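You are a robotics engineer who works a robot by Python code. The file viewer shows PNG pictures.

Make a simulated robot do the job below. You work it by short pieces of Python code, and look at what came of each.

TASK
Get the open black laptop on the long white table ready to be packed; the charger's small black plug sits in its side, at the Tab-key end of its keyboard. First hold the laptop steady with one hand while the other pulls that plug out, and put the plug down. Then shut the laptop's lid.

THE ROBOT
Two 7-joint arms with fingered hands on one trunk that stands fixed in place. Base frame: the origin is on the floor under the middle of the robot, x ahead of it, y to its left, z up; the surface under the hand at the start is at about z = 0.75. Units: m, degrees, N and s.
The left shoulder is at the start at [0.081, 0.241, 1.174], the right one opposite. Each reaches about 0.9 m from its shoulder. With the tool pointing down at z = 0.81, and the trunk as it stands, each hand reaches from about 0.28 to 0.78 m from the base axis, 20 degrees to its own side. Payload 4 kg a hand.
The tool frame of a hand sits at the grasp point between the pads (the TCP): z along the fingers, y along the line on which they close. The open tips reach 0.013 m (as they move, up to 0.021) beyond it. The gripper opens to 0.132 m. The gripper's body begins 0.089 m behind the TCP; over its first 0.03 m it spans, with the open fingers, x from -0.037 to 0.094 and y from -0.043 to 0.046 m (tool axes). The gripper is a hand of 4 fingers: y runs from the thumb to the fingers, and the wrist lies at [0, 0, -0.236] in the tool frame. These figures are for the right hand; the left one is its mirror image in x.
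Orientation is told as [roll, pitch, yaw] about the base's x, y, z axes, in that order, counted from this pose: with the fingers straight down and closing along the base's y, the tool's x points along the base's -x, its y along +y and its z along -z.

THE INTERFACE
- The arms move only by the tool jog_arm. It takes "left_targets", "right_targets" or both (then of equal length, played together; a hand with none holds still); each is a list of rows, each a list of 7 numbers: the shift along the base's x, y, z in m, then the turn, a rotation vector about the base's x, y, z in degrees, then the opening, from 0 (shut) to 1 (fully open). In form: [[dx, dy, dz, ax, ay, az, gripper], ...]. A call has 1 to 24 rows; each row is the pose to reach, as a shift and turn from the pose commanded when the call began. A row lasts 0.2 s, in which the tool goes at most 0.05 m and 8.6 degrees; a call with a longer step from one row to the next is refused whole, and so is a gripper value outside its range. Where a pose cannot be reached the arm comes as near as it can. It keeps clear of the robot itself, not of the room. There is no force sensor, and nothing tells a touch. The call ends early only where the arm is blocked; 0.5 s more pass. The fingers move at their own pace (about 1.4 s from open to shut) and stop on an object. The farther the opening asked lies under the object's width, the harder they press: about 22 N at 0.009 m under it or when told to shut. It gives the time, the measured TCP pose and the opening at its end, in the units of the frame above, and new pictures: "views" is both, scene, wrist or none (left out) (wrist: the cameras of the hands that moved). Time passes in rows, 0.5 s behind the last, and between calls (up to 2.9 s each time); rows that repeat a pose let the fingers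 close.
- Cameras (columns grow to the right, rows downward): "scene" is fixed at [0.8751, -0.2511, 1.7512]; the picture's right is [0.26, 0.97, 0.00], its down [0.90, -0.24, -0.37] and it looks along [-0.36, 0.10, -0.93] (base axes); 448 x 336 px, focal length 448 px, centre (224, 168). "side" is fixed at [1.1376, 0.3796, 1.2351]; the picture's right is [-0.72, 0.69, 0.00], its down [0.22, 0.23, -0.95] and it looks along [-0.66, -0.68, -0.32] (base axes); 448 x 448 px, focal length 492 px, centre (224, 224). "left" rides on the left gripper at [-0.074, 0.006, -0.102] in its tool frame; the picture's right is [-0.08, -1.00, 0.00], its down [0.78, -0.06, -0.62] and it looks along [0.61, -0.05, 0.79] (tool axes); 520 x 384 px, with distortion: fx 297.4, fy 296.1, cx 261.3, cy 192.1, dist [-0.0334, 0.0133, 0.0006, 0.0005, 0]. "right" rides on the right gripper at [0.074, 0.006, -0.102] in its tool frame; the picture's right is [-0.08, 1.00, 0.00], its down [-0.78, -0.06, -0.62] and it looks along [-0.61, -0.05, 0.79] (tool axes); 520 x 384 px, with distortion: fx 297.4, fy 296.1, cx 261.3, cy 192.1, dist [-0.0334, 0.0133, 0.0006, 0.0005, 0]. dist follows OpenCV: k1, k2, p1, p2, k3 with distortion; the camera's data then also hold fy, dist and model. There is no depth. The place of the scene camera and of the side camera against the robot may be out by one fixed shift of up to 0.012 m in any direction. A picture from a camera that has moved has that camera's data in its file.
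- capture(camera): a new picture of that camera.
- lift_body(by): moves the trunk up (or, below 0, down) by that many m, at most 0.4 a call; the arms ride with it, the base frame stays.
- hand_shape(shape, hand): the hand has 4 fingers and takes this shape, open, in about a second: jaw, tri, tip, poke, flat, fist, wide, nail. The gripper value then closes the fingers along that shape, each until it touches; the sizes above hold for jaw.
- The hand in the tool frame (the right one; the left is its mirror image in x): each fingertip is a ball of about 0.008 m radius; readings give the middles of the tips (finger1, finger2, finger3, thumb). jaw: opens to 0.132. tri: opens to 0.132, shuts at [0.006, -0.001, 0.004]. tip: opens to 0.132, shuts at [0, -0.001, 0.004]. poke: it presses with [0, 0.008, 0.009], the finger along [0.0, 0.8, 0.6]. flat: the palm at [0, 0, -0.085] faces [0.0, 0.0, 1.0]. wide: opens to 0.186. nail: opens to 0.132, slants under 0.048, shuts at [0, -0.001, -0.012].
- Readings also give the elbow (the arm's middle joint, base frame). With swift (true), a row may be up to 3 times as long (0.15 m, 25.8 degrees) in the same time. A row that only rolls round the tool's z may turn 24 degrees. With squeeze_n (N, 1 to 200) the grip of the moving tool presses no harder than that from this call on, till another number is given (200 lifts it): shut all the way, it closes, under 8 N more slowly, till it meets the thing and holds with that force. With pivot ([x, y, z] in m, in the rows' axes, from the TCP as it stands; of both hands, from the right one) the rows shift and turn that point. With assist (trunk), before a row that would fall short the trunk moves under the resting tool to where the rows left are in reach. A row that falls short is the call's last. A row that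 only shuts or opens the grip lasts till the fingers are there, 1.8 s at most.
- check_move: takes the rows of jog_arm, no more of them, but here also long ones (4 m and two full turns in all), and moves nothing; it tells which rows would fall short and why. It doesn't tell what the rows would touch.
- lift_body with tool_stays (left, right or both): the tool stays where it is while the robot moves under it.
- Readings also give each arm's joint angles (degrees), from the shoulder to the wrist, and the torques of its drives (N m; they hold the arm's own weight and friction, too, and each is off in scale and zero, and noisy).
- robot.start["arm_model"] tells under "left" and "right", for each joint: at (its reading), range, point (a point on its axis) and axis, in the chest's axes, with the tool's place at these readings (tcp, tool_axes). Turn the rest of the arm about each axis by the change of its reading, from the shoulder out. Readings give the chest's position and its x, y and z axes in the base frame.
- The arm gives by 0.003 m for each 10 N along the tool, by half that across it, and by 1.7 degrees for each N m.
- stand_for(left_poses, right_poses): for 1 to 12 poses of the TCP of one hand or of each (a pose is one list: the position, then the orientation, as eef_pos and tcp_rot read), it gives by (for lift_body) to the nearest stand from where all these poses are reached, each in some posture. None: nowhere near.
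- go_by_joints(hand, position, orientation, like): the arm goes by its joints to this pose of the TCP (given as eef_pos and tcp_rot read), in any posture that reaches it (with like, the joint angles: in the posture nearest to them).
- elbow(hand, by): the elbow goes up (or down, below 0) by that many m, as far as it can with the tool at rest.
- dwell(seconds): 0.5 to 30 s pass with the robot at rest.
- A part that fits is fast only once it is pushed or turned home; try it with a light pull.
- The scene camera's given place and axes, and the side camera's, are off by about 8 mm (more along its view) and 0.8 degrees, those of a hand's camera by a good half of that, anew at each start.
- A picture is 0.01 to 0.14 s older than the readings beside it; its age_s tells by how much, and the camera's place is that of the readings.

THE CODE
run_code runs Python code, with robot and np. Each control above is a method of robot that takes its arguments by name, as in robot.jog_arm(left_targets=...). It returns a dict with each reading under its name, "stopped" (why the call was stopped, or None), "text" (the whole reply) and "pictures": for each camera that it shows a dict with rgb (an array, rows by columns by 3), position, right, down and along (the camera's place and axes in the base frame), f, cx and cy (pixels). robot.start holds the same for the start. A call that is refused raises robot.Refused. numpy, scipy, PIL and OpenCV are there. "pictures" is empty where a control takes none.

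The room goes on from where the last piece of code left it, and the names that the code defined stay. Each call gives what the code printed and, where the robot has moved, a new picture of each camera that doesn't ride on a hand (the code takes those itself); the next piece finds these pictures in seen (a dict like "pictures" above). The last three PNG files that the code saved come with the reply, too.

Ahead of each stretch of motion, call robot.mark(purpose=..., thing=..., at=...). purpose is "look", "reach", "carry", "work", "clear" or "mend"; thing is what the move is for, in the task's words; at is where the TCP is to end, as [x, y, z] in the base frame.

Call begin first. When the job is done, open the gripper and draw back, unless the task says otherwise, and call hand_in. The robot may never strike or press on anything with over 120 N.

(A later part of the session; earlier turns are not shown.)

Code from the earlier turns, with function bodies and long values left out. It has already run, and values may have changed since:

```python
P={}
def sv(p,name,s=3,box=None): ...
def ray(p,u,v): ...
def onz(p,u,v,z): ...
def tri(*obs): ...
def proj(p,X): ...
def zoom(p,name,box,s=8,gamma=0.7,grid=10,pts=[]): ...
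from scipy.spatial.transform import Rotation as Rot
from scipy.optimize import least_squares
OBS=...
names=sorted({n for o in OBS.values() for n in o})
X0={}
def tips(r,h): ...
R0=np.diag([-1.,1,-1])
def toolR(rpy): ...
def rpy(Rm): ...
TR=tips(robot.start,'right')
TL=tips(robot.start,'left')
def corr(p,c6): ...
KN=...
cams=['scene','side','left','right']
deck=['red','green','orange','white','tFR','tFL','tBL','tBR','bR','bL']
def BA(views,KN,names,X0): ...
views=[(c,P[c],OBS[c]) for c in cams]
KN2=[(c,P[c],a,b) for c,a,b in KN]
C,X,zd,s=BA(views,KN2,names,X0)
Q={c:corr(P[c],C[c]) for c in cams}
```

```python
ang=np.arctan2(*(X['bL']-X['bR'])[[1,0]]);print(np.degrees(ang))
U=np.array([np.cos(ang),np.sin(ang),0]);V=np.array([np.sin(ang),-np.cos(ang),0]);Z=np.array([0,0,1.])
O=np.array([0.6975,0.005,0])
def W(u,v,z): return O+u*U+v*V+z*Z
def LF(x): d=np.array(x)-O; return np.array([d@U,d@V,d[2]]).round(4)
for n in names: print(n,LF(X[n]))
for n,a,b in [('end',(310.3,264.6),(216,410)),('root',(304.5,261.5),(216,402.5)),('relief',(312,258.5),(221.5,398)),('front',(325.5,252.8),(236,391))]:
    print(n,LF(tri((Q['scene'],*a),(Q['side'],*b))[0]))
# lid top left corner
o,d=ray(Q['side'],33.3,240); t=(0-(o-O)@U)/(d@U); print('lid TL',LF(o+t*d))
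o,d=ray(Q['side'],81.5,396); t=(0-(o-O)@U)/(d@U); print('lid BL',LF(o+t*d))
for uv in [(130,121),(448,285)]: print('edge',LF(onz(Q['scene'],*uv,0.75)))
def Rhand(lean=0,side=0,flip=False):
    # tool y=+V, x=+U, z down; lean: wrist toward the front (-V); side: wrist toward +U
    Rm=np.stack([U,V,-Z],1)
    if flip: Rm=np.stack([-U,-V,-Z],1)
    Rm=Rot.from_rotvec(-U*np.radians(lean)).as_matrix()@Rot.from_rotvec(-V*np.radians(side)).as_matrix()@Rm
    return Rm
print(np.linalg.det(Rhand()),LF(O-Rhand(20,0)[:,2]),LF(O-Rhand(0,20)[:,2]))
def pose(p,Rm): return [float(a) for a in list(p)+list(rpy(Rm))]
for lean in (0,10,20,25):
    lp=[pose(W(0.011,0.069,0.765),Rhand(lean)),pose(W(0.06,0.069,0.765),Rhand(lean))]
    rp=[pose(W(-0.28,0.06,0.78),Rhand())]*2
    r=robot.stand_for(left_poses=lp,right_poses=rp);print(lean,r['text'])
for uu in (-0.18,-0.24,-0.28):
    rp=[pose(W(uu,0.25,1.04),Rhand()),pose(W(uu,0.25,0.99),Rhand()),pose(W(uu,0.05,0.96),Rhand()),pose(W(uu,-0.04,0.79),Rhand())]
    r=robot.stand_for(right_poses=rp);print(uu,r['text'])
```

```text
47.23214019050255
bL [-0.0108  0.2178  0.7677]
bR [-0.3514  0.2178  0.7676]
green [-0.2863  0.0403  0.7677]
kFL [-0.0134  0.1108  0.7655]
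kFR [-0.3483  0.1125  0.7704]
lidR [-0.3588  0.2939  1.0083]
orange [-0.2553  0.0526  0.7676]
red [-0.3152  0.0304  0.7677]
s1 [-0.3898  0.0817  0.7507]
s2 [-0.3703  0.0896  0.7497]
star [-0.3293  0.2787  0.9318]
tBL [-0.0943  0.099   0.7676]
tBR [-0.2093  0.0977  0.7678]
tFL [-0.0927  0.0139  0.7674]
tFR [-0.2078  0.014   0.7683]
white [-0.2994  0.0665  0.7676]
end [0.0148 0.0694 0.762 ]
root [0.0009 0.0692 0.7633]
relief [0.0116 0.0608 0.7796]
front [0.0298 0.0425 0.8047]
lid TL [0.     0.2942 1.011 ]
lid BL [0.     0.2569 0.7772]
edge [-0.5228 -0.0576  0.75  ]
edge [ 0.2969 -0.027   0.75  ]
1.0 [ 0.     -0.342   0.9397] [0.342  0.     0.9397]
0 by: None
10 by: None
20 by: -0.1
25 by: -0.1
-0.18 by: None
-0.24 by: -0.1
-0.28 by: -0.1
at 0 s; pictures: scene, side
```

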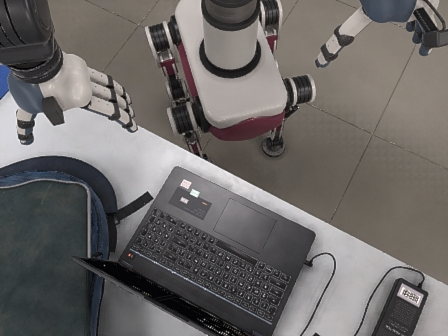

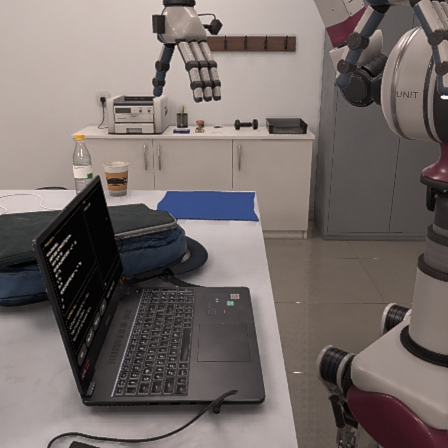

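```python
AM=robot.start['arm_model']
def fk(h,q,chest):
    m=AM[h];Rm=np.eye(3);t=np.zeros(3);el=None
    for i in range(7):
        a=np.array(m['axis'][i]);a/=np.linalg.norm(a);p=np.array(m['point'][i])
        if i==3: el=Rm@p+t
        Ri=Rot.from_rotvec(a*np.radians(q[i]-m['at'][i])).as_matrix()
        t=t+Rm@(p-Ri@p);Rm=Rm@Ri
    cp,ca=chest;ca=np.array(ca).T
    return np.array(cp)+ca@(Rm@np.array(m['tcp'])+t),ca@Rm@np.array(m['tool_axes']).T,np.array(cp)+ca@el
ch0=(robot.start['chest position'],robot.start['chest axes'])
print(fk('left',AM['left']['at'],ch0))
def ik(h,p,Rm,chest,q0):
    rg=np.array(AM[h]['range'])
    def f(q):
        a,b,_=fk(h,q,chest)
        return np.concatenate([(a-p)*1000,Rot.from_matrix(b@Rm.T).as_rotvec()*300,(q-q0)*0.003])
    s=least_squares(f,np.clip(q0,rg[:,0]+.1,rg[:,1]-.1),bounds=(rg[:,0],rg[:,1]))
    return s.x.round(0),round(float(np.linalg.norm(s.fun[:6])),1)
CMD={h:(np.array(robot.start[h+'_eef_pos']),toolR(robot.start[h+'_tcp_rot'])) for h in('left','right')}
CMD['left']=(CMD['left'][0],toolR([0,0,0]))
def row(h,p,Rm,g):
    p0,Rc=CMD[h]
    return [float(a) for a in list(np.array(p)-p0)+list(np.degrees(Rot.from_matrix(Rm@Rc.T).as_rotvec()))+[g]]
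for fl in (False,True):
  for lean in (20,25,30):
    r=robot.check_move(left_targets=[row('left',W(0.011,0.03,0.86),Rhand(lean,0,fl),0.3),row('left',W(0.011,0.069,0.765),Rhand(lean,0,fl),0.3)])
    print(fl,lean,r['text'])
r=robot.check_move(right_targets=[row('right',W(-0.28,0.06,0.86),Rhand(),0.3),row('right',W(-0.28,0.06,0.78),Rhand(),0.3)]);print(r['text'])
for dz in (0,-0.1,-0.15):
    ch=(np.array(ch0[0])+[0,0,dz],ch0[1])
    print(dz,ik('left',W(0.011,0.069,0.765),Rhand(25),ch,np.array([110,-11,16,40,3,-50,-20.])),ik('right',W(-0.28,0.06,0.78),Rhand(),ch,np.array([110,14,-6,60,-12,-60,30.])),ik('right',W(-0.26,0.25,1.04),Rhand(),ch,np.array([150,14,-6,60,-12,-60,30.])))
```

```text
(array([0.53790288, 0.0652    , 1.19768496]), array([[-1.00005184e+00,  1.20000000e-05, -5.58308955e-18],
       [ 0.00000000e+00,  1.00000000e+00,  1.00000000e-04],
       [-5.58308955e-18,  9.92800000e-05, -1.00005184e+00]]), array([0.23871016, 0.1669    , 1.47167304]))
False 20 left hand would fall short: row 2 (row 2: the arm is stretched; short by 0.03 m and 0.0 degrees; the last pose is in reach with the trunk moved by -0.1 m; with assist the robot looks for a place from which the rows are in reach)
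left fingertips at the last pose, as now bent (base frame): [[0.792, -0.099, 0.786], [0.808, -0.082, 0.786], [0.824, -0.065, 0.786], [0.704, 0.014, 0.736]]
False 25 left hand would fall short: row 2 (row 2: the arm is stretched; short by 0.004 m and 0.0 degrees; the last pose is in reach with the trunk moved by -0.1 m; with assist the robot looks for a place from which the rows are in reach)
left fingertips at the last pose, as now bent (base frame): [[0.791, -0.097, 0.792], [0.806, -0.08, 0.792], [0.822, -0.063, 0.792], [0.706, 0.012, 0.73]]
False 30 every row is in reach
left fingertips at the last pose, as now bent (base frame): [[0.789, -0.095, 0.798], [0.804, -0.078, 0.798], [0.82, -0.062, 0.798], [0.709, 0.01, 0.724]]
True 20 left hand would fall short: row 2 (row 2: the arm would meet the robot's body; short by 0.046 m and 0.0 degrees; the last pose is in reach with the trunk moved by -0.1 m; with assist the robot looks for a place from which the rows are in reach)
left fingertips at the last pose, as now bent (base frame): [[0.721, 0.03, 0.736], [0.706, 0.013, 0.736], [0.69, -0.004, 0.736], [0.809, -0.083, 0.788]]
True 25 left hand would fall short: row 2 (row 2: the arm is stretched; short by 0.01 m and 0.0 degrees; the last pose is in reach with the trunk moved by -0.1 m; with assist the robot looks for a place from which the rows are in reach)
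left fingertips at the last pose, as now bent (base frame): [[0.724, 0.028, 0.73], [0.708, 0.011, 0.73], [0.692, -0.006, 0.73], [0.807, -0.081, 0.794]]
True 30 every row is in reach
left fingertips at the last pose, as now bent (base frame): [[0.726, 0.025, 0.724], [0.71, 0.009, 0.724], [0.695, -0.008, 0.724], [0.805, -0.079, 0.8]]
every row is in reach
right fingertips at the last pose, as now bent (base frame): [[0.622, -0.274, 0.775], [0.606, -0.29, 0.775], [0.59, -0.307, 0.775], [0.497, -0.189, 0.776]]
0 (array([ 84., -17.,  14.,  11.,  -6., -45., -29.]), 1.2) (array([123.,   1.,   1.,  94.,  -3., -22.,  45.]), 0.0) (array([126.,  11.,  -0.,  40.,  -5., -78.,  34.]), 0.0)
-0.1 (array([107., -15.,  15.,  39.,  -1., -38., -27.]), 0.0) (array([137.,   1.,   1., 100.,  -3., -31.,  45.]), 0.0) (array([ 120.,   10.,   -2.,   11.,   -2., -102.,   33.]), 1.3)
-0.15 (array([114., -14.,  16.,  43.,  -1., -41., -26.]), 0.0) (array([144.,   2.,   1., 100.,  -3., -36.,  45.]), 0.0) (array([ 124.,    9.,   -5.,   11.,    0., -105.,   32.]), 14.9)
at 0 s; pictures: scene, side
```

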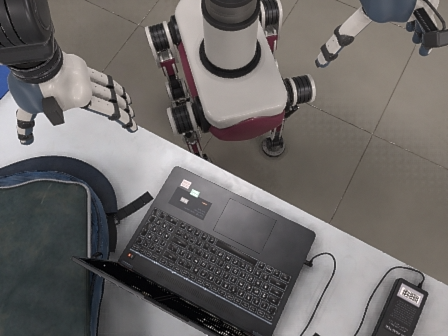

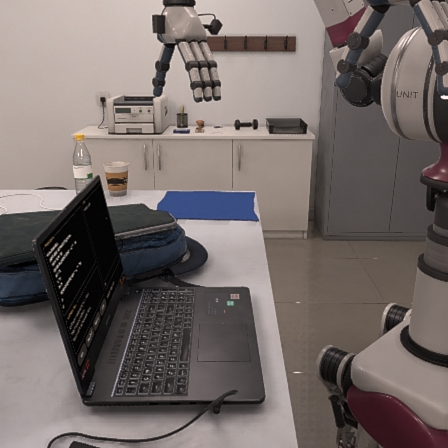

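```python
robot.mark(purpose='reach',thing="the charger's plug",at=[float(a) for a in W(0.011,0.069,0.767)])
r=robot.lift_body(by=-0.1);print(r['text'])
r=robot.hand_shape(shape='tip',hand='left');print(r['text'])
last=r
P1={c:robot.capture(camera=c)['pictures'][c] for c in cams}
a=np.hstack([P1['left']['rgb'],P1['right']['rgb']]); sv({'rgb':a},'hands.png',1.6)
```

```text
t: 1.8
left_eef_pos: [0.5331, 0.0644, 1.1011]
left_tcp_rot: [-0.2, -0.1, 0.0]
left_gripper_width: 0.132
left_shape: jaw
left_fingertips: [[-0.0227, 0.0736, 0.0058], [0.0009, 0.0736, 0.0047], [0.0227, 0.0738, 0.0049], [0.0009, -0.0757, 0.0044]]
left_joint angles: [169.2, 17.1, 58.5, 91.8, -36.5, -84.2, 145.9]
left_joint torques: [15.18, 0.29, 2.83, -6.24, -0.23, 0.07, -0.23]
left_elbow: [0.343, 0.3148, 1.3473]
right_eef_pos: [0.5405, -0.3787, 1.0194]
right_tcp_rot: [0.1, 5.8, 0.1]
right_gripper_width: 0.132
right_shape: jaw
right_fingertips: [[0.0229, 0.0747, 0.0048], [0.0001, 0.0742, 0.0049], [-0.0226, 0.073, 0.0048], [-0.0001, -0.0756, 0.0039]]
right_joint angles: [169.4, -16.0, -42.7, 98.2, 30.6, -73.4, -135.7]
right_joint torques: [16.52, 0.16, -5.04, -5.77, 0.09, -0.16, 0.03]
right_elbow: [0.3476, -0.1645, 1.3402]
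trunk travel left (down, up): [-0.088, 0.263]
chest position: [0.1259, -0.0002, 1.0794]
chest axes: [[0.9268, 0.0002, -0.3755], [-0.0001, 1.0, 0.0004], [0.3755, -0.0003, 0.9268]]
the right hand was carried 0.019 m aside
t: 2.7
left_eef_pos: [0.5363, 0.0645, 1.0986]
left_tcp_rot: [-0.2, 0.1, 0.1]
left_gripper_width: 0.132
left_shape: tip
left_fingertips: [[-0.0235, 0.0988, -0.0091], [0.0009, 0.0736, 0.0047], [0.023, 0.0992, -0.0086], [-0.0007, -0.0752, 0.0023]]
left_joint angles: [169.3, 17.1, 58.3, 92.0, -36.5, -84.0, 145.9]
left_joint torques: [16.05, -0.56, 3.4, -6.37, -0.11, -0.04, -0.23]
left_elbow: [0.3445, 0.316, 1.3446]
right_eef_pos: [0.5437, -0.3768, 1.0153]
right_tcp_rot: [0.0, 6.1, 0.0]
right_gripper_width: 0.132
right_shape: jaw
right_fingertips: [[0.0229, 0.0747, 0.0048], [0.0001, 0.0742, 0.0049], [-0.0226, 0.073, 0.0048], [-0.0001, -0.0756, 0.0039]]
right_joint angles: [169.3, -16.0, -42.7, 98.1, 30.6, -73.5, -135.7]
right_joint torques: [17.27, 0.51, -5.32, -5.09, -0.01, -0.21, -0.01]
right_elbow: [0.3527, -0.1679, 1.3369]
trunk travel left (down, up): [-0.088, 0.263]
chest position: [0.1288, 0.0005, 1.0795]
chest axes: [[0.9251, 0.0, -0.3798], [0.0, 1.0, 0.0], [0.3798, 0.0, 0.9251]]
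at 3 s; pictures: scene, side, hands.png
```

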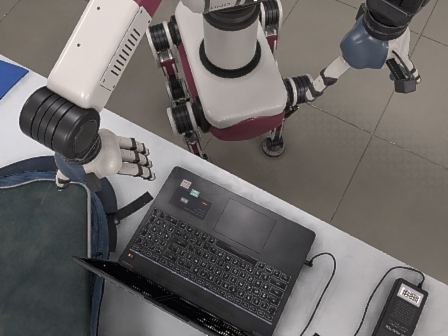

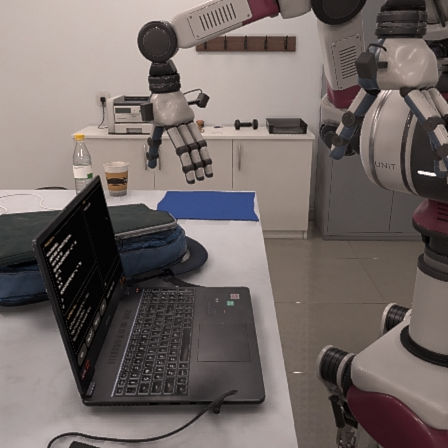

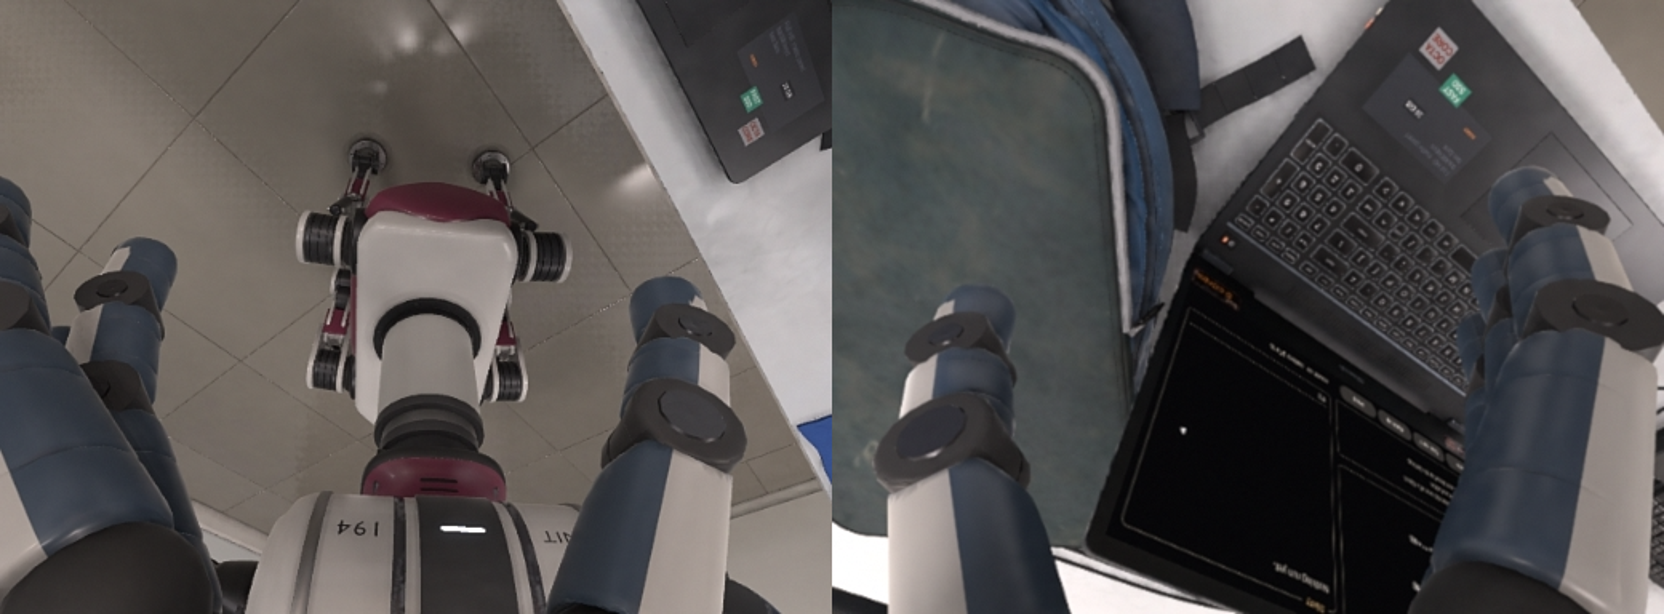

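```python
from scipy.spatial.transform import Slerp
for h in('left','right'): CMD[h]=(np.array(last[h+'_eef_pos']),toolR(last[h+'_tcp_rot']))
G={'left':1.0,'right':1.0}
def ease(n,a=0.2):
    t=(np.arange(n)+.5)/n; v=np.minimum(1,np.minimum(t,1-t)/a); s=np.cumsum(v); return s/s[-1]
def seg(h,p1,R1,g1,n,ctrl=None,a=0.2,rot_end=1.0):
    p0,Ra=CMD[h];sl=Slerp([0,1],Rot.from_matrix([Ra,R1]));out=[]
    for s in ease(n,a):
        if ctrl is None: p=p0+(p1-p0)*s
        else: p=(1-s)**2*p0+2*s*(1-s)*ctrl+s*s*p1
        out.append((p,sl(min(1,s/rot_end)).as_matrix(),G[h]+(g1-G[h])*min(1,s*1.2)))
    return out
def rows(h,path): return [row(h,p,Rm,float(g)) for p,Rm,g in path]
def steps(h,path):
    ps=[CMD[h][0]]+[a[0] for a in path];Rs=[CMD[h][1]]+[a[1] for a in path]
    return max(np.linalg.norm(b-a) for a,b in zip(ps,ps[1:])),max(np.degrees(Rot.from_matrix(b@a.T).magnitude()) for a,b in zip(Rs,Rs[1:]))
def go(left=None,right=None,**kw):
    global last
    k={}
    if left: k['left_targets']=rows('left',left)
    if right: k['right_targets']=rows('right',right)
    r=robot.jog_arm(**k,**kw);last=r
    for h,pa in(('left',left),('right',right)):
        if pa:
            CMD[h]=(np.array(pa[-1][0]),pa[-1][1]);G[h]=pa[-1][2]
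    rep(r);return r
def rep(r):
    print('t',r['t'],'stopped',r['stopped'])
    for h in('left','right'):
        print(h,'LF',LF(r[h+'_eef_pos']),'cmd',LF(CMD[h][0]),'rot err',np.degrees(Rot.from_matrix(toolR(r[h+'_tcp_rot'])@CMD[h][1].T).as_rotvec()).round(1),'w',r[h+'_gripper_width'])
        print('  tips',[list(map(float,LF(t))) for t in tips(r,h)]);print('  q',r[h+'_joint angles'],'tau',r[h+'_joint torques'],'el',r[h+'_elbow'])
    print(r['chest position'],[l for l in r['text'].split('\n') if not l.startswith(('left_','right_','t:','chest','trunk'))])
RL=Rhand(20);RR=Rhand()
gp=W(0.011,0.069,0.768)
pl=gp-0.075*RL[:,2]
Lp=seg('left',pl,RL,0.25,21,ctrl=pl-0.16*RL[:,2])
pr=W(-0.28,0.058,0.815)
Rp=seg('right',pr,RR,0.25,21,ctrl=W(-0.28,0.058,0.98))
print(steps('left',Lp),steps('right',Rp))
r=robot.check_move(left_targets=rows('left',Lp+[(gp,RL,.2),(gp+0.05*U,RL,.2)]),right_targets=rows('right',Rp+[(W(-0.28,0.058,0.775),RR,.25)]*2));print(r['text'])
```

```text
(np.float64(0.02247228245812741), np.float64(7.951373898588993)) (np.float64(0.01757944102014345), np.float64(7.902592732648858))
right hand would fall short: row 2, 3, 4, 5, 6, 7, 8, 9, 10, 11, 12, 13, 14, 15, 16, 17, 18, 19, 20, 21, 22 (row 2: the arm would meet the robot's body; short by 0.004 m and 2.0 degrees; another posture of the arm reaches the last pose; with assist the robot looks for a place from which the rows are in reach)
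left fingertips at the last pose, as now bent (base frame): [[0.84, -0.075, 0.81], [0.842, -0.045, 0.788], [0.872, -0.041, 0.81], [0.739, 0.051, 0.739]]
right fingertips at the last pose, as now bent (base frame): [[0.621, -0.274, 0.77], [0.605, -0.29, 0.77], [0.589, -0.307, 0.77], [0.496, -0.189, 0.771]]
at 3 s; pictures: scene, side
```

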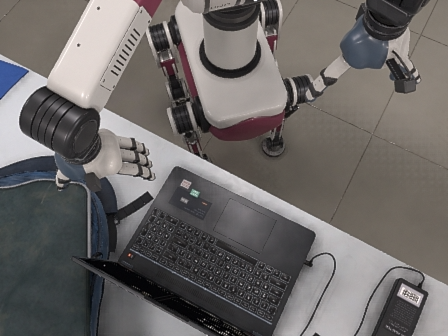

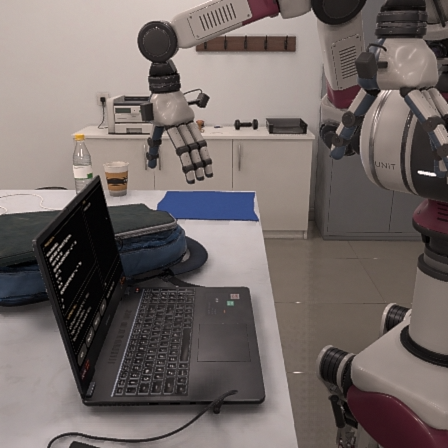

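```python
ch=(last['chest position'],last['chest axes'])
for q0 in ([169,-16,-42,98,30,-73,0],[160,10,0,100,0,-40,40],[130,50,50,100,-30,-60,80],[80,80,80,100,-60,-80,80]):
    q,e=ik('right',W(-0.28,0.058,0.78),RR,ch,np.array(q0,float));print(q,e,fk('right',q,ch)[2].round(2))
    q,e=ik('right',W(-0.25,0.27,1.04),RR,ch,np.array(q,float));print('   lid',q,e,fk('right',q,ch)[2].round(2))
p0=CMD['right'][0];print(LF(p0))
for nm,ctrl,pe,Re in [('line',None,pr,RR),('down first',W(-0.35,0.13,0.88),pr,RR),('fwd',W(-0.30,0.16,0.90),pr,RR),('u-.3',W(-0.34,0.14,0.88),W(-0.30,0.058,0.815),RR),('leanback',W(-0.33,0.13,0.90),pr,Rhand(-8))]:
    Rp=seg('right',pe,Re,0.25,21,ctrl=ctrl)
    r=robot.check_move(right_targets=rows('right',Rp+[(pe-0.04*Z,Re,.25)]));print(nm,r['text'].split('\n')[0])
```

```text
[155. -23. -18. 115.  57. -34.  -5.] 0.0 [ 0.4  -0.12  1.27]
   lid [150.  -4. -41.  49.  33. -88.  16.] 0.0 [ 0.43 -0.24  1.26]
[159.  -0.   0. 115.  -0. -21.  43.] 0.0 [ 0.4  -0.24  1.3 ]
   lid [156.  10.  -5.  49.  -3. -84.  33.] 0.0 [ 0.41 -0.3   1.28]
[145.  40.  37. 115. -77. -53. 102.] 0.0 [ 0.39 -0.45  1.2 ]
   lid [146.  31.  52.  49. -57. -96.  53.] 0.0 [ 0.41 -0.4   1.23]
[105.  54.  89. 115. -97. -86. 104.] 0.0 [ 0.37 -0.5   1.04]
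   lid [ 130.   35.   96.   49.  -89. -111.   58.] 0.0 [ 0.43 -0.41  1.17]
[-0.3847  0.1463  1.0153]
line right hand would fall short: row 6, 7, 8, 9, 10, 11, 12, 13, 14, 15, 16, 17, 18, 19, 20, 21 (row 6: the arm would meet the robot's body; short by 0.014 m and 8.0 degrees; another posture of the arm reaches the last pose; with assist the robot looks for a place from which the rows are in reach)
down first every row is in reach
fwd every row is in reach
u-.3 every row is in reach
leanback every row is in reach
at 3 s; pictures: scene, side
```

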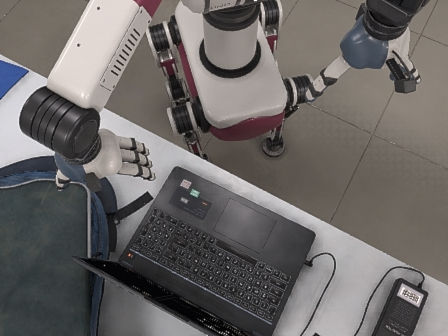

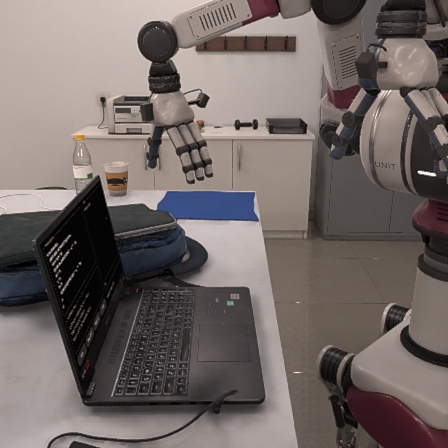

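```python
Rp=seg('right',pr,RR,0.25,21,ctrl=W(-0.34,0.135,0.885))
r=robot.check_move(left_targets=rows('left',Lp),right_targets=rows('right',Rp));t=r['text'].split('\n')[0];print(t)
if 'every row' in t:
    robot.mark(purpose='reach',thing="the laptop's palm rest and the charger's plug",at=[float(a) for a in pl])
    r=go(Lp,Rp,views='wrist')
    P2={c:robot.capture(camera=c)['pictures'][c] for c in cams}
    zoom(P2['left'],'a.png',(0,0,520,384),2.5,grid=20,gamma=0.8)
    zoom(P2['right'],'b.png',(0,0,520,384),2.5,grid=20,gamma=0.8)
```

```text
every row is in reach
t 8.5 stopped None
left LF [0.0105 0.044  0.8411] cmd [0.011  0.0433 0.8385] rot err [-0.1 -0.1 -0.1] w 0.0331
  tips [[-0.0122, 0.136, 0.8879], [0.0101, 0.0677, 0.8451], [0.0336, 0.1351, 0.8863], [0.0104, 0.0215, 0.8284]]
  q [123.9, 12.1, 70.3, 73.3, -79.9, -57.6, 16.8] tau [24.12, -0.89, 5.15, -3.09, -0.16, 0.48, -0.2] el [0.4864, 0.2881, 1.1252]
right LF [-0.2808  0.0574  0.8159] cmd [-0.28   0.058  0.815] rot err [ 0.1 -0.1 -0. ] w 0.0329
  tips [[-0.2581, 0.0809, 0.8118], [-0.2818, 0.0816, 0.8098], [-0.3041, 0.0809, 0.8107], [-0.2806, 0.031, 0.8127]]
  q [163.8, -14.4, -10.2, 116.0, 35.6, -31.3, 12.3] tau [17.99, 2.13, -3.0, -4.14, 0.03, 0.02, -0.06] el [0.381, -0.1599, 1.3107]
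[0.1287, -0.0017, 1.0766] ["left joints allow a turn about the tool's z of: [190.0, -160.0]", "right joints allow a turn about the tool's z of: [10.0, -270.0]"]
at 9 s; pictures: scene, side, a.png, b.png
```

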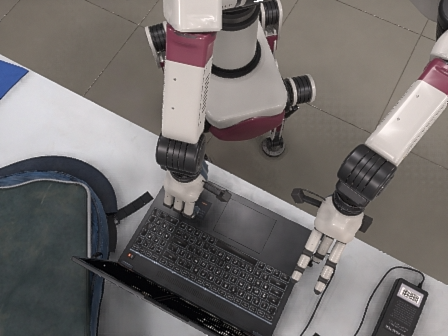

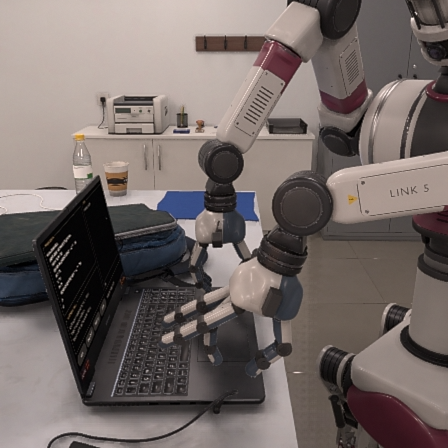

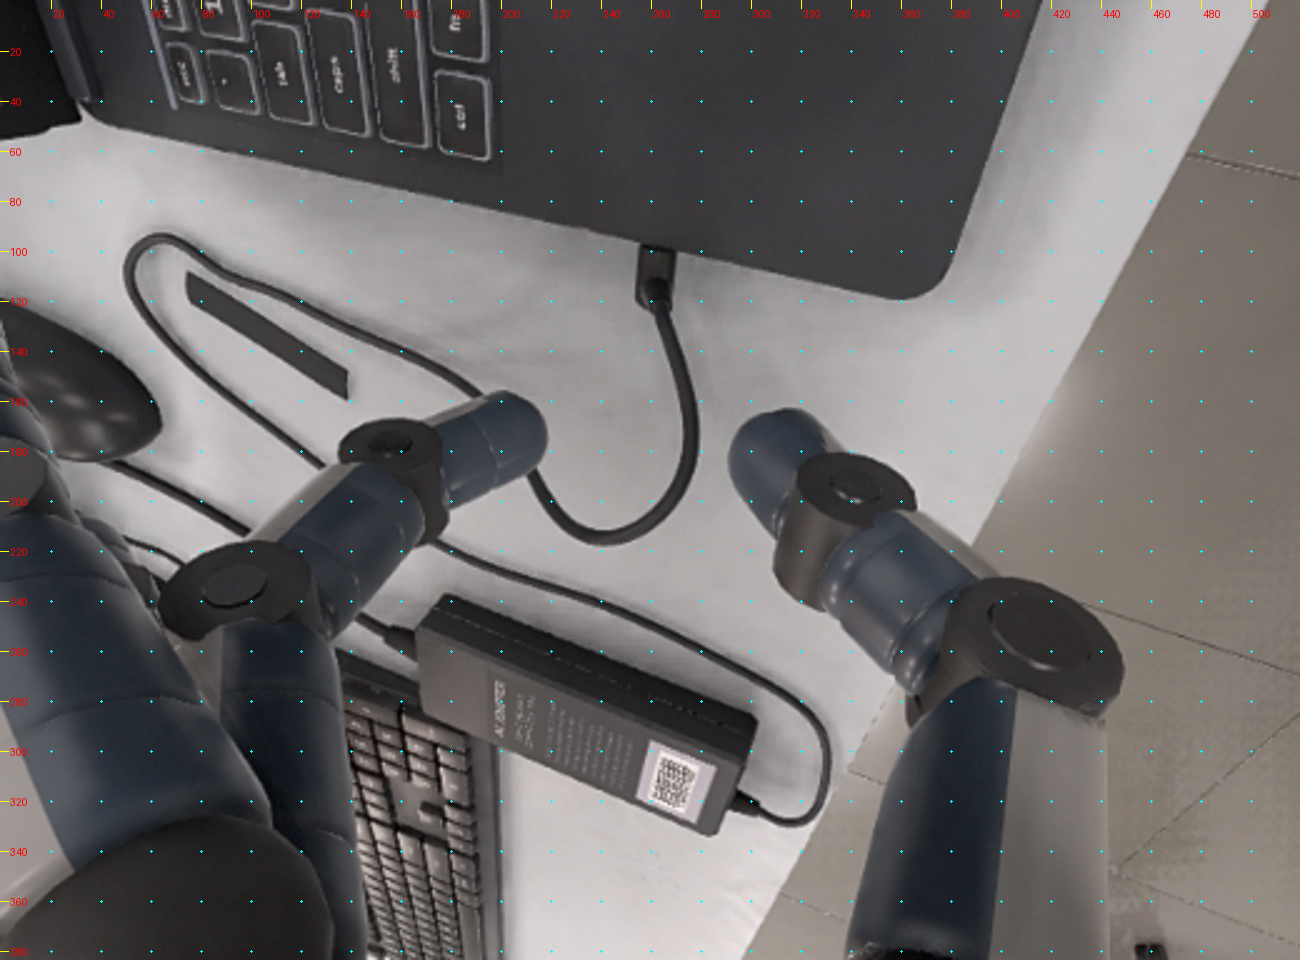

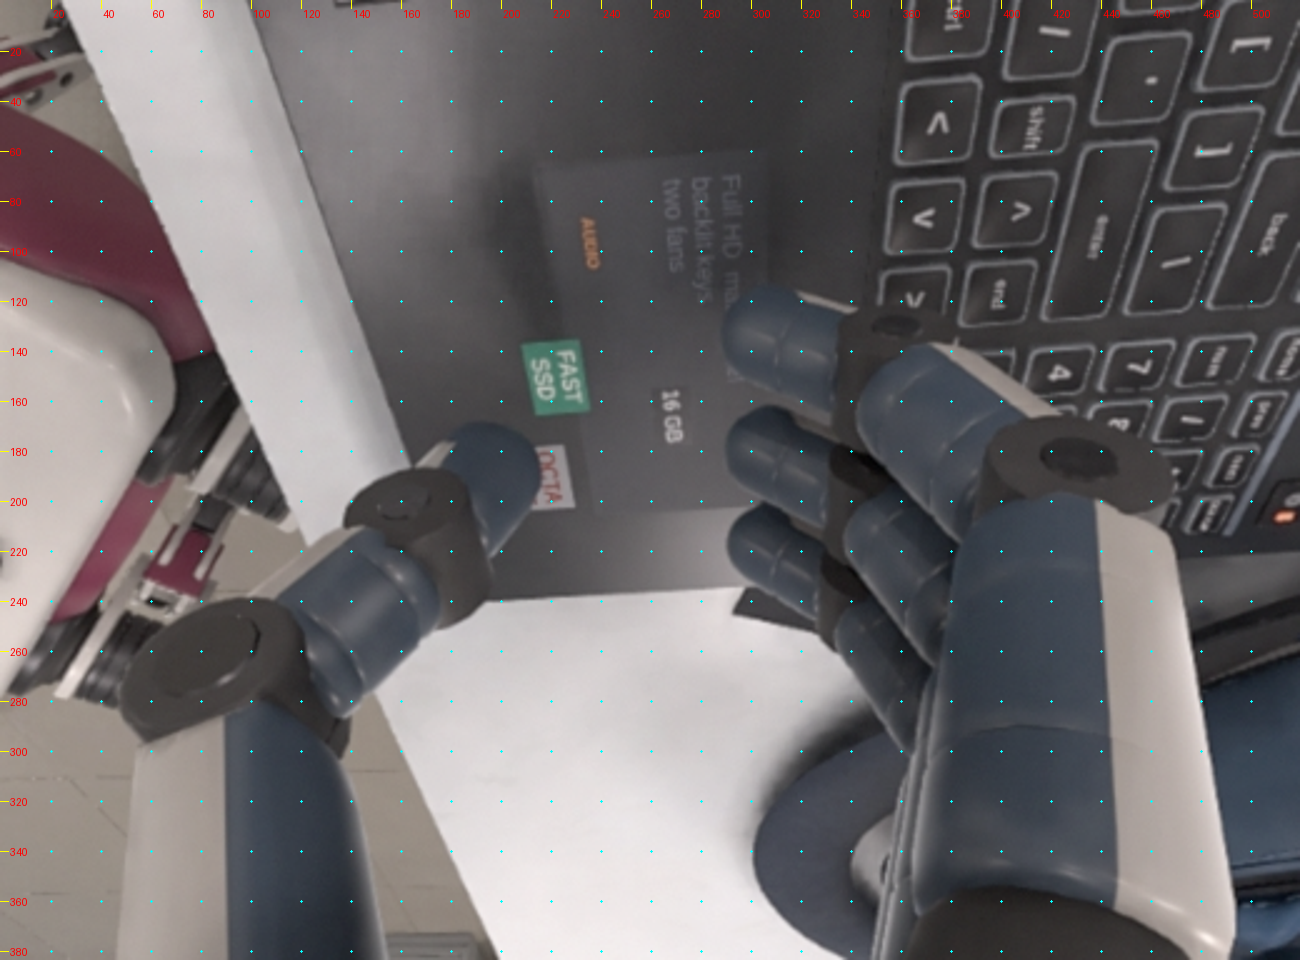

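```python
Q2={c:corr(P2[c],C[c]) for c in cams}
pts=[W(0,0.0692,0.7625),W(0.0148,0.0694,0.762),W(0.0116,0.0608,0.7796),W(0,0.04,zd),W(0,0.1,zd)]
zoom(Q2['left'],'a.png',(170,50,350,220),6,grid=10,gamma=0.6,pts=pts+list(tips(last,'left')))
zoom(Q2['side'],'b.png',(180,300,310,430),8,grid=10,gamma=0.7,pts=pts+list(tips(last,'left')))
zoom(Q2['right'],'c.png',(160,60,340,240),6,grid=10,gamma=0.7,pts=[X[n] for n in('red','green','orange','white')]+list(tips(last,'right')))
```

```text
at 9 s; pictures: a.png, b.png, c.png
```

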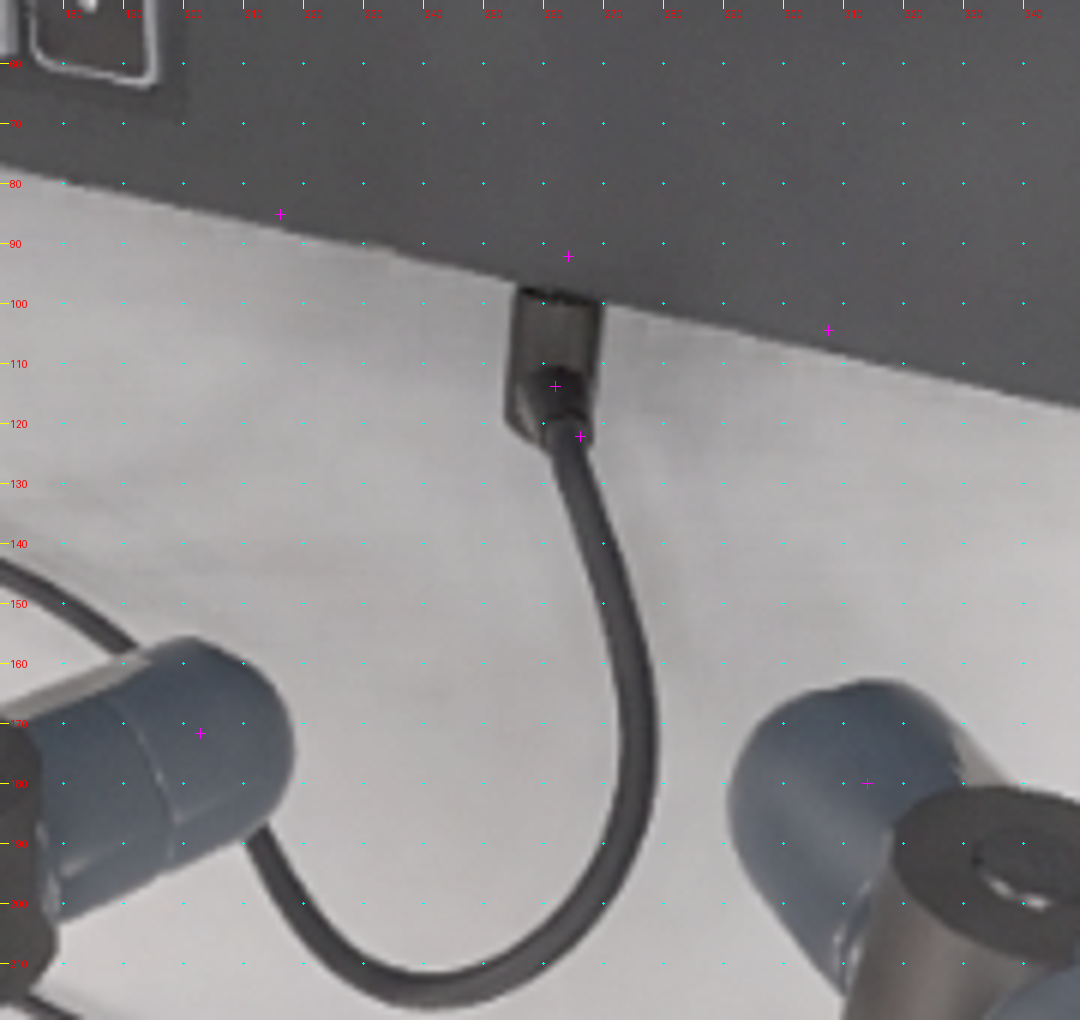

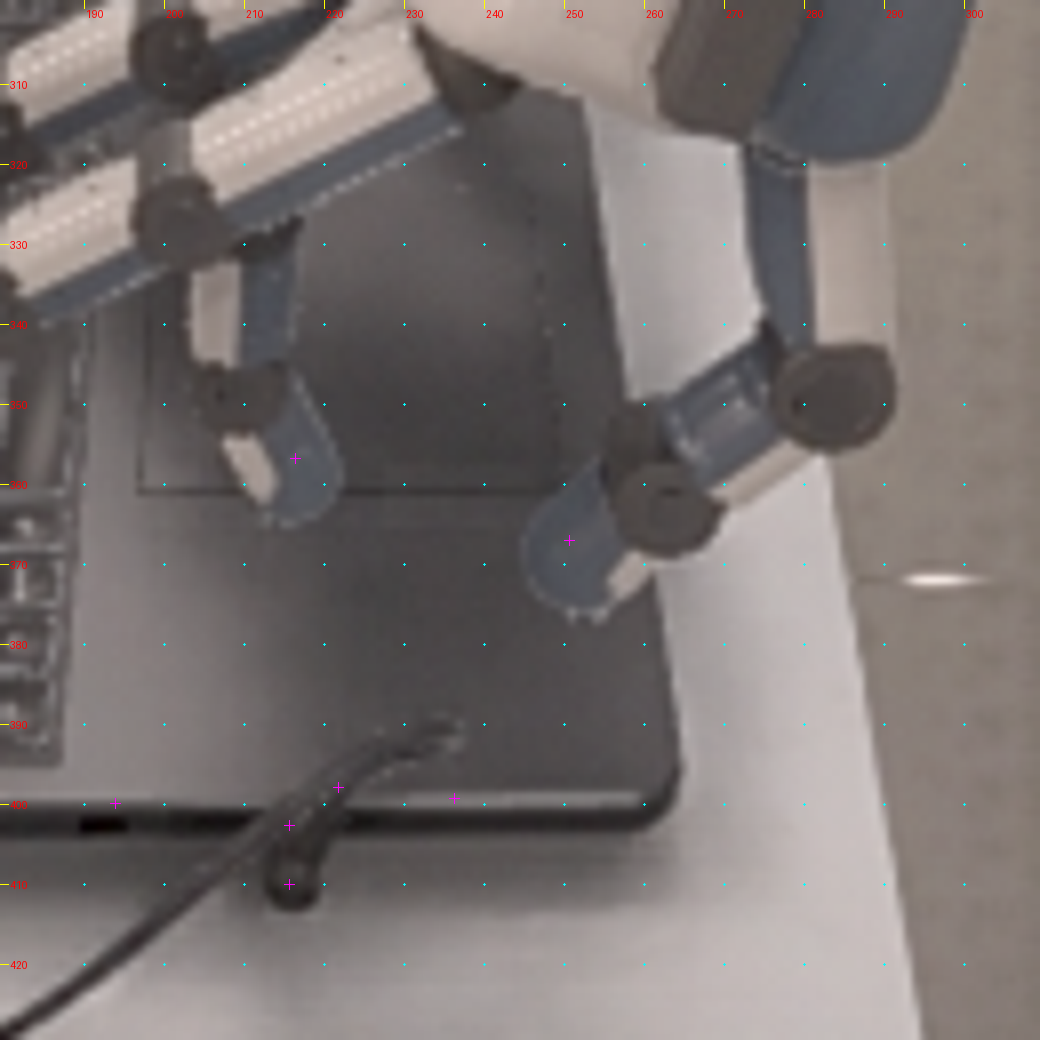

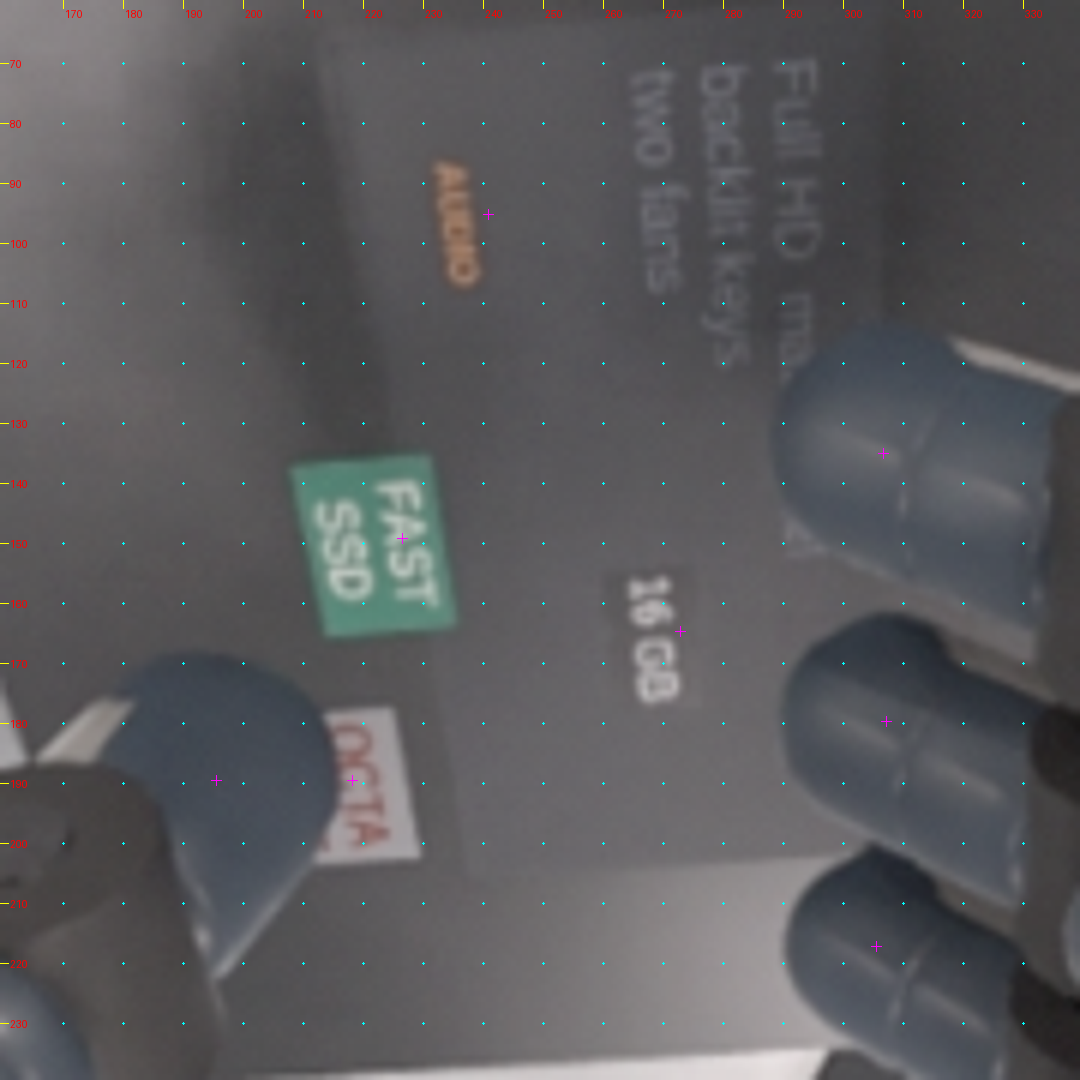

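```python
TL2=tips(last,'left');TR2=tips(last,'right')
OBS['scene'].update(rel=(312,258.5),pend=(310.9,265.2));OBS['side'].update(rel=(221.5,398),pend=(216,410.3))
X['rel']=W(0.0116,0.0608,0.7796);X['pend']=W(0.0148,0.0694,0.762)
names=sorted(X)
views=[(c,P[c],OBS[c]) for c in cams]+[('left',P2['left'],dict(bL=(69.5,42.7),pend=(260.7,119.5),rel=(263.8,121))),('right',P2['right'],dict(green=(221.7,150.5),orange=(235.5,97),white=(268.2,166)))]
KN3=KN2+[('left',P2['left'],TL2[1],(201.5,173)),('left',P2['left'],TL2[3],(309,181.5)),('right',P2['right'],TR2[3],(196.5,187.5)),('right',P2['right'],TR2[1],(308,179.5)),('side',P2['side'],TL2[1],(216,358.5)),('side',P2['side'],TL2[3],(251.3,369))]
C,X,zd,s=BA(views,KN3,names,X)
print(s.cost,zd,np.abs(s.fun).max())
for c in C: print(c,C[c][:3].round(4),np.degrees(C[c][3:]).round(2))
for n in names: print(n,LF(X[n]))
Q={c:corr(P[c],C[c]) for c in cams};Q2={c:corr(P2[c],C[c]) for c in cams}
for uv in [(170,77),(255.5,96.3),(270,99.6),(349,117.3)]: print('edge',LF(onz(Q2['left'],*uv,zd)))
for uv in [(255.5,98),(270,100),(253.5,119),(268.3,123),(260.5,125)]: print('plug',LF(onz(Q2['left'],*uv,X['pend'][2])))
print('cord',LF(tri((Q['scene'],325.5,252.8),(Q['side'],236,391),(Q2['left'],275,185))[0]))
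for n,uv in dict(j3=(262.8,363.3),j2=(283.8,349.3)).items():
    o,d=ray(Q2['side'],*uv); t=(0.021-(o-O)@U)/(d@U); print(n,LF(o+t*d))
```

```text
27.751321811632664 0.7698017826524248 3.205312315683718
scene [-0.006   0.0047  0.0114] [0.36 0.35 1.05]
side [-0.0032  0.0062  0.0026] [-0.11  0.19 -0.13]
left [ 0.002  -0.0014 -0.005 ] [-0.13  0.26 -0.29]
right [ 0.0012 -0.0009 -0.0035] [0.28 0.2  0.69]
bL [-0.0115  0.2158  0.7696]
bR [-0.3513  0.2149  0.7696]
green [-0.2858  0.0381  0.7698]
kFL [-0.0142  0.1094  0.7676]
kFR [-0.348   0.1099  0.7722]
lidR [-0.3591  0.2921  1.0085]
orange [-0.2552  0.0504  0.7698]
pend [0.0161 0.068  0.7654]
red [-0.3148  0.0282  0.7698]
rel [0.0094 0.0607 0.7808]
s1 [-0.3893  0.0789  0.7523]
s2 [-0.3699  0.0869  0.7512]
star [-0.3296  0.2766  0.9323]
tBL [-0.0947  0.0974  0.7697]
tBR [-0.2093  0.0957  0.7699]
tFL [-0.0928  0.0124  0.7697]
tFR [-0.2075  0.0124  0.7705]
white [-0.299   0.064   0.7697]
edge [-0.0015  0.1327  0.7698]
edge [-5.000e-04  7.120e-02  7.698e-01]
edge [-3.000e-04  6.160e-02  7.698e-01]
edge [1.000e-04 1.290e-02 7.698e-01]
plug [0.0024 0.0727 0.7654]
plug [0.0017 0.0629 0.7654]
plug [0.0169 0.073  0.7654]
plug [0.0174 0.0624 0.7654]
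plug [0.0201 0.0677 0.7654]
cord [0.0307 0.0419 0.8091]
j3 [0.021  0.0061 0.8439]
j2 [ 0.021  -0.0208  0.8649]
at 9 s; pictures: none, as the robot has not moved
```

```python
offL=np.array(last['left_eef_pos'])-CMD['left'][0]
RL=Rhand(16)
mid=W(0.0125,0.0677,0.7658)
gp=mid-0.004*RL[:,2]+0.001*RL[:,1]-offL
print(LF(gp))
n=9
Lp=seg('left',gp,RL,0.25,n,a=0.35)
Lp=[(p,Rm,g) for (p,Rm,_),g in zip(Lp,[.25,.25,.25,.25,.24,.22,.2,.18,.17])]
hold=W(-0.28,0.056,0.7775)
Rp=seg('right',hold,RR,0.25,6,a=0.45);Rp+= [Rp[-1]]*(n-6)
r=robot.check_move(left_targets=rows('left',Lp+[(gp+0.05*U,RL,.2)]),right_targets=rows('right',Rp+[Rp[-1]]));t=r['text'].split('\n')[0];print(t)
tau0=last['right_joint torques']
if 'every row' in t:
    robot.mark(purpose='reach',thing="the laptop (hold it steady) and the charger's plug",at=[float(a) for a in gp])
    r=go(Lp,Rp)
    P3={c:robot.capture(camera=c)['pictures'][c] for c in cams};Q3={c:corr(P3[c],C[c]) for c in cams}
    pts=[W(0.001,0.068,0.765),W(0.018,0.068,0.765)]
    zoom(Q3['left'],'a.png',(150,90,370,280),5,grid=10,gamma=0.6,pts=pts+list(tips(last,'left')))
    zoom(Q3['side'],'b.png',(170,330,290,440),8,grid=10,gamma=0.7,pts=pts+list(tips(last,'left')))
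    zoom(Q3['right'],'c.png',(0,0,520,384),2,grid=0,gamma=0.8)
```

```text
[0.013  0.0669 0.7673]
every row is in reach
t 10.8 stopped None
left LF [0.0123 0.0659 0.7687] cmd [0.013  0.0669 0.7673] rot err [-0.4 -0.3 -0.3] w 0.0214
  tips [[-0.0103, 0.1599, 0.8079], [0.0122, 0.0839, 0.7689], [0.0347, 0.1609, 0.8089], [0.0122, 0.0481, 0.7606]]
  q [114.8, 3.9, 69.4, 57.5, -79.2, -57.9, 9.3] tau [24.98, -1.29, 4.16, -2.14, -0.09, 0.17, -0.12] el [0.4925, 0.2369, 1.0722]
right LF [-0.2799  0.0565  0.7828] cmd [-0.28    0.056   0.7775] rot err [ 0.  -0.1 -0.1] w 0.0327
  tips [[-0.2572, 0.08, 0.7788], [-0.2809, 0.0807, 0.7767], [-0.3032, 0.0799, 0.7776], [-0.28, 0.0304, 0.7801]]
  q [158.6, -12.8, -8.8, 115.3, 36.7, -26.2, 11.5] tau [13.38, 2.05, -0.96, -1.68, 0.14, 0.34, -0.04] el [0.4007, -0.1723, 1.2917]
[0.1274, 0.0008, 1.0784] ["left joints allow a turn about the tool's z of: [180.0, -190.0]", "right joints allow a turn about the tool's z of: [20.0, -270.0]"]
at 11 s; pictures: scene, side, a.png, b.png, c.png
```

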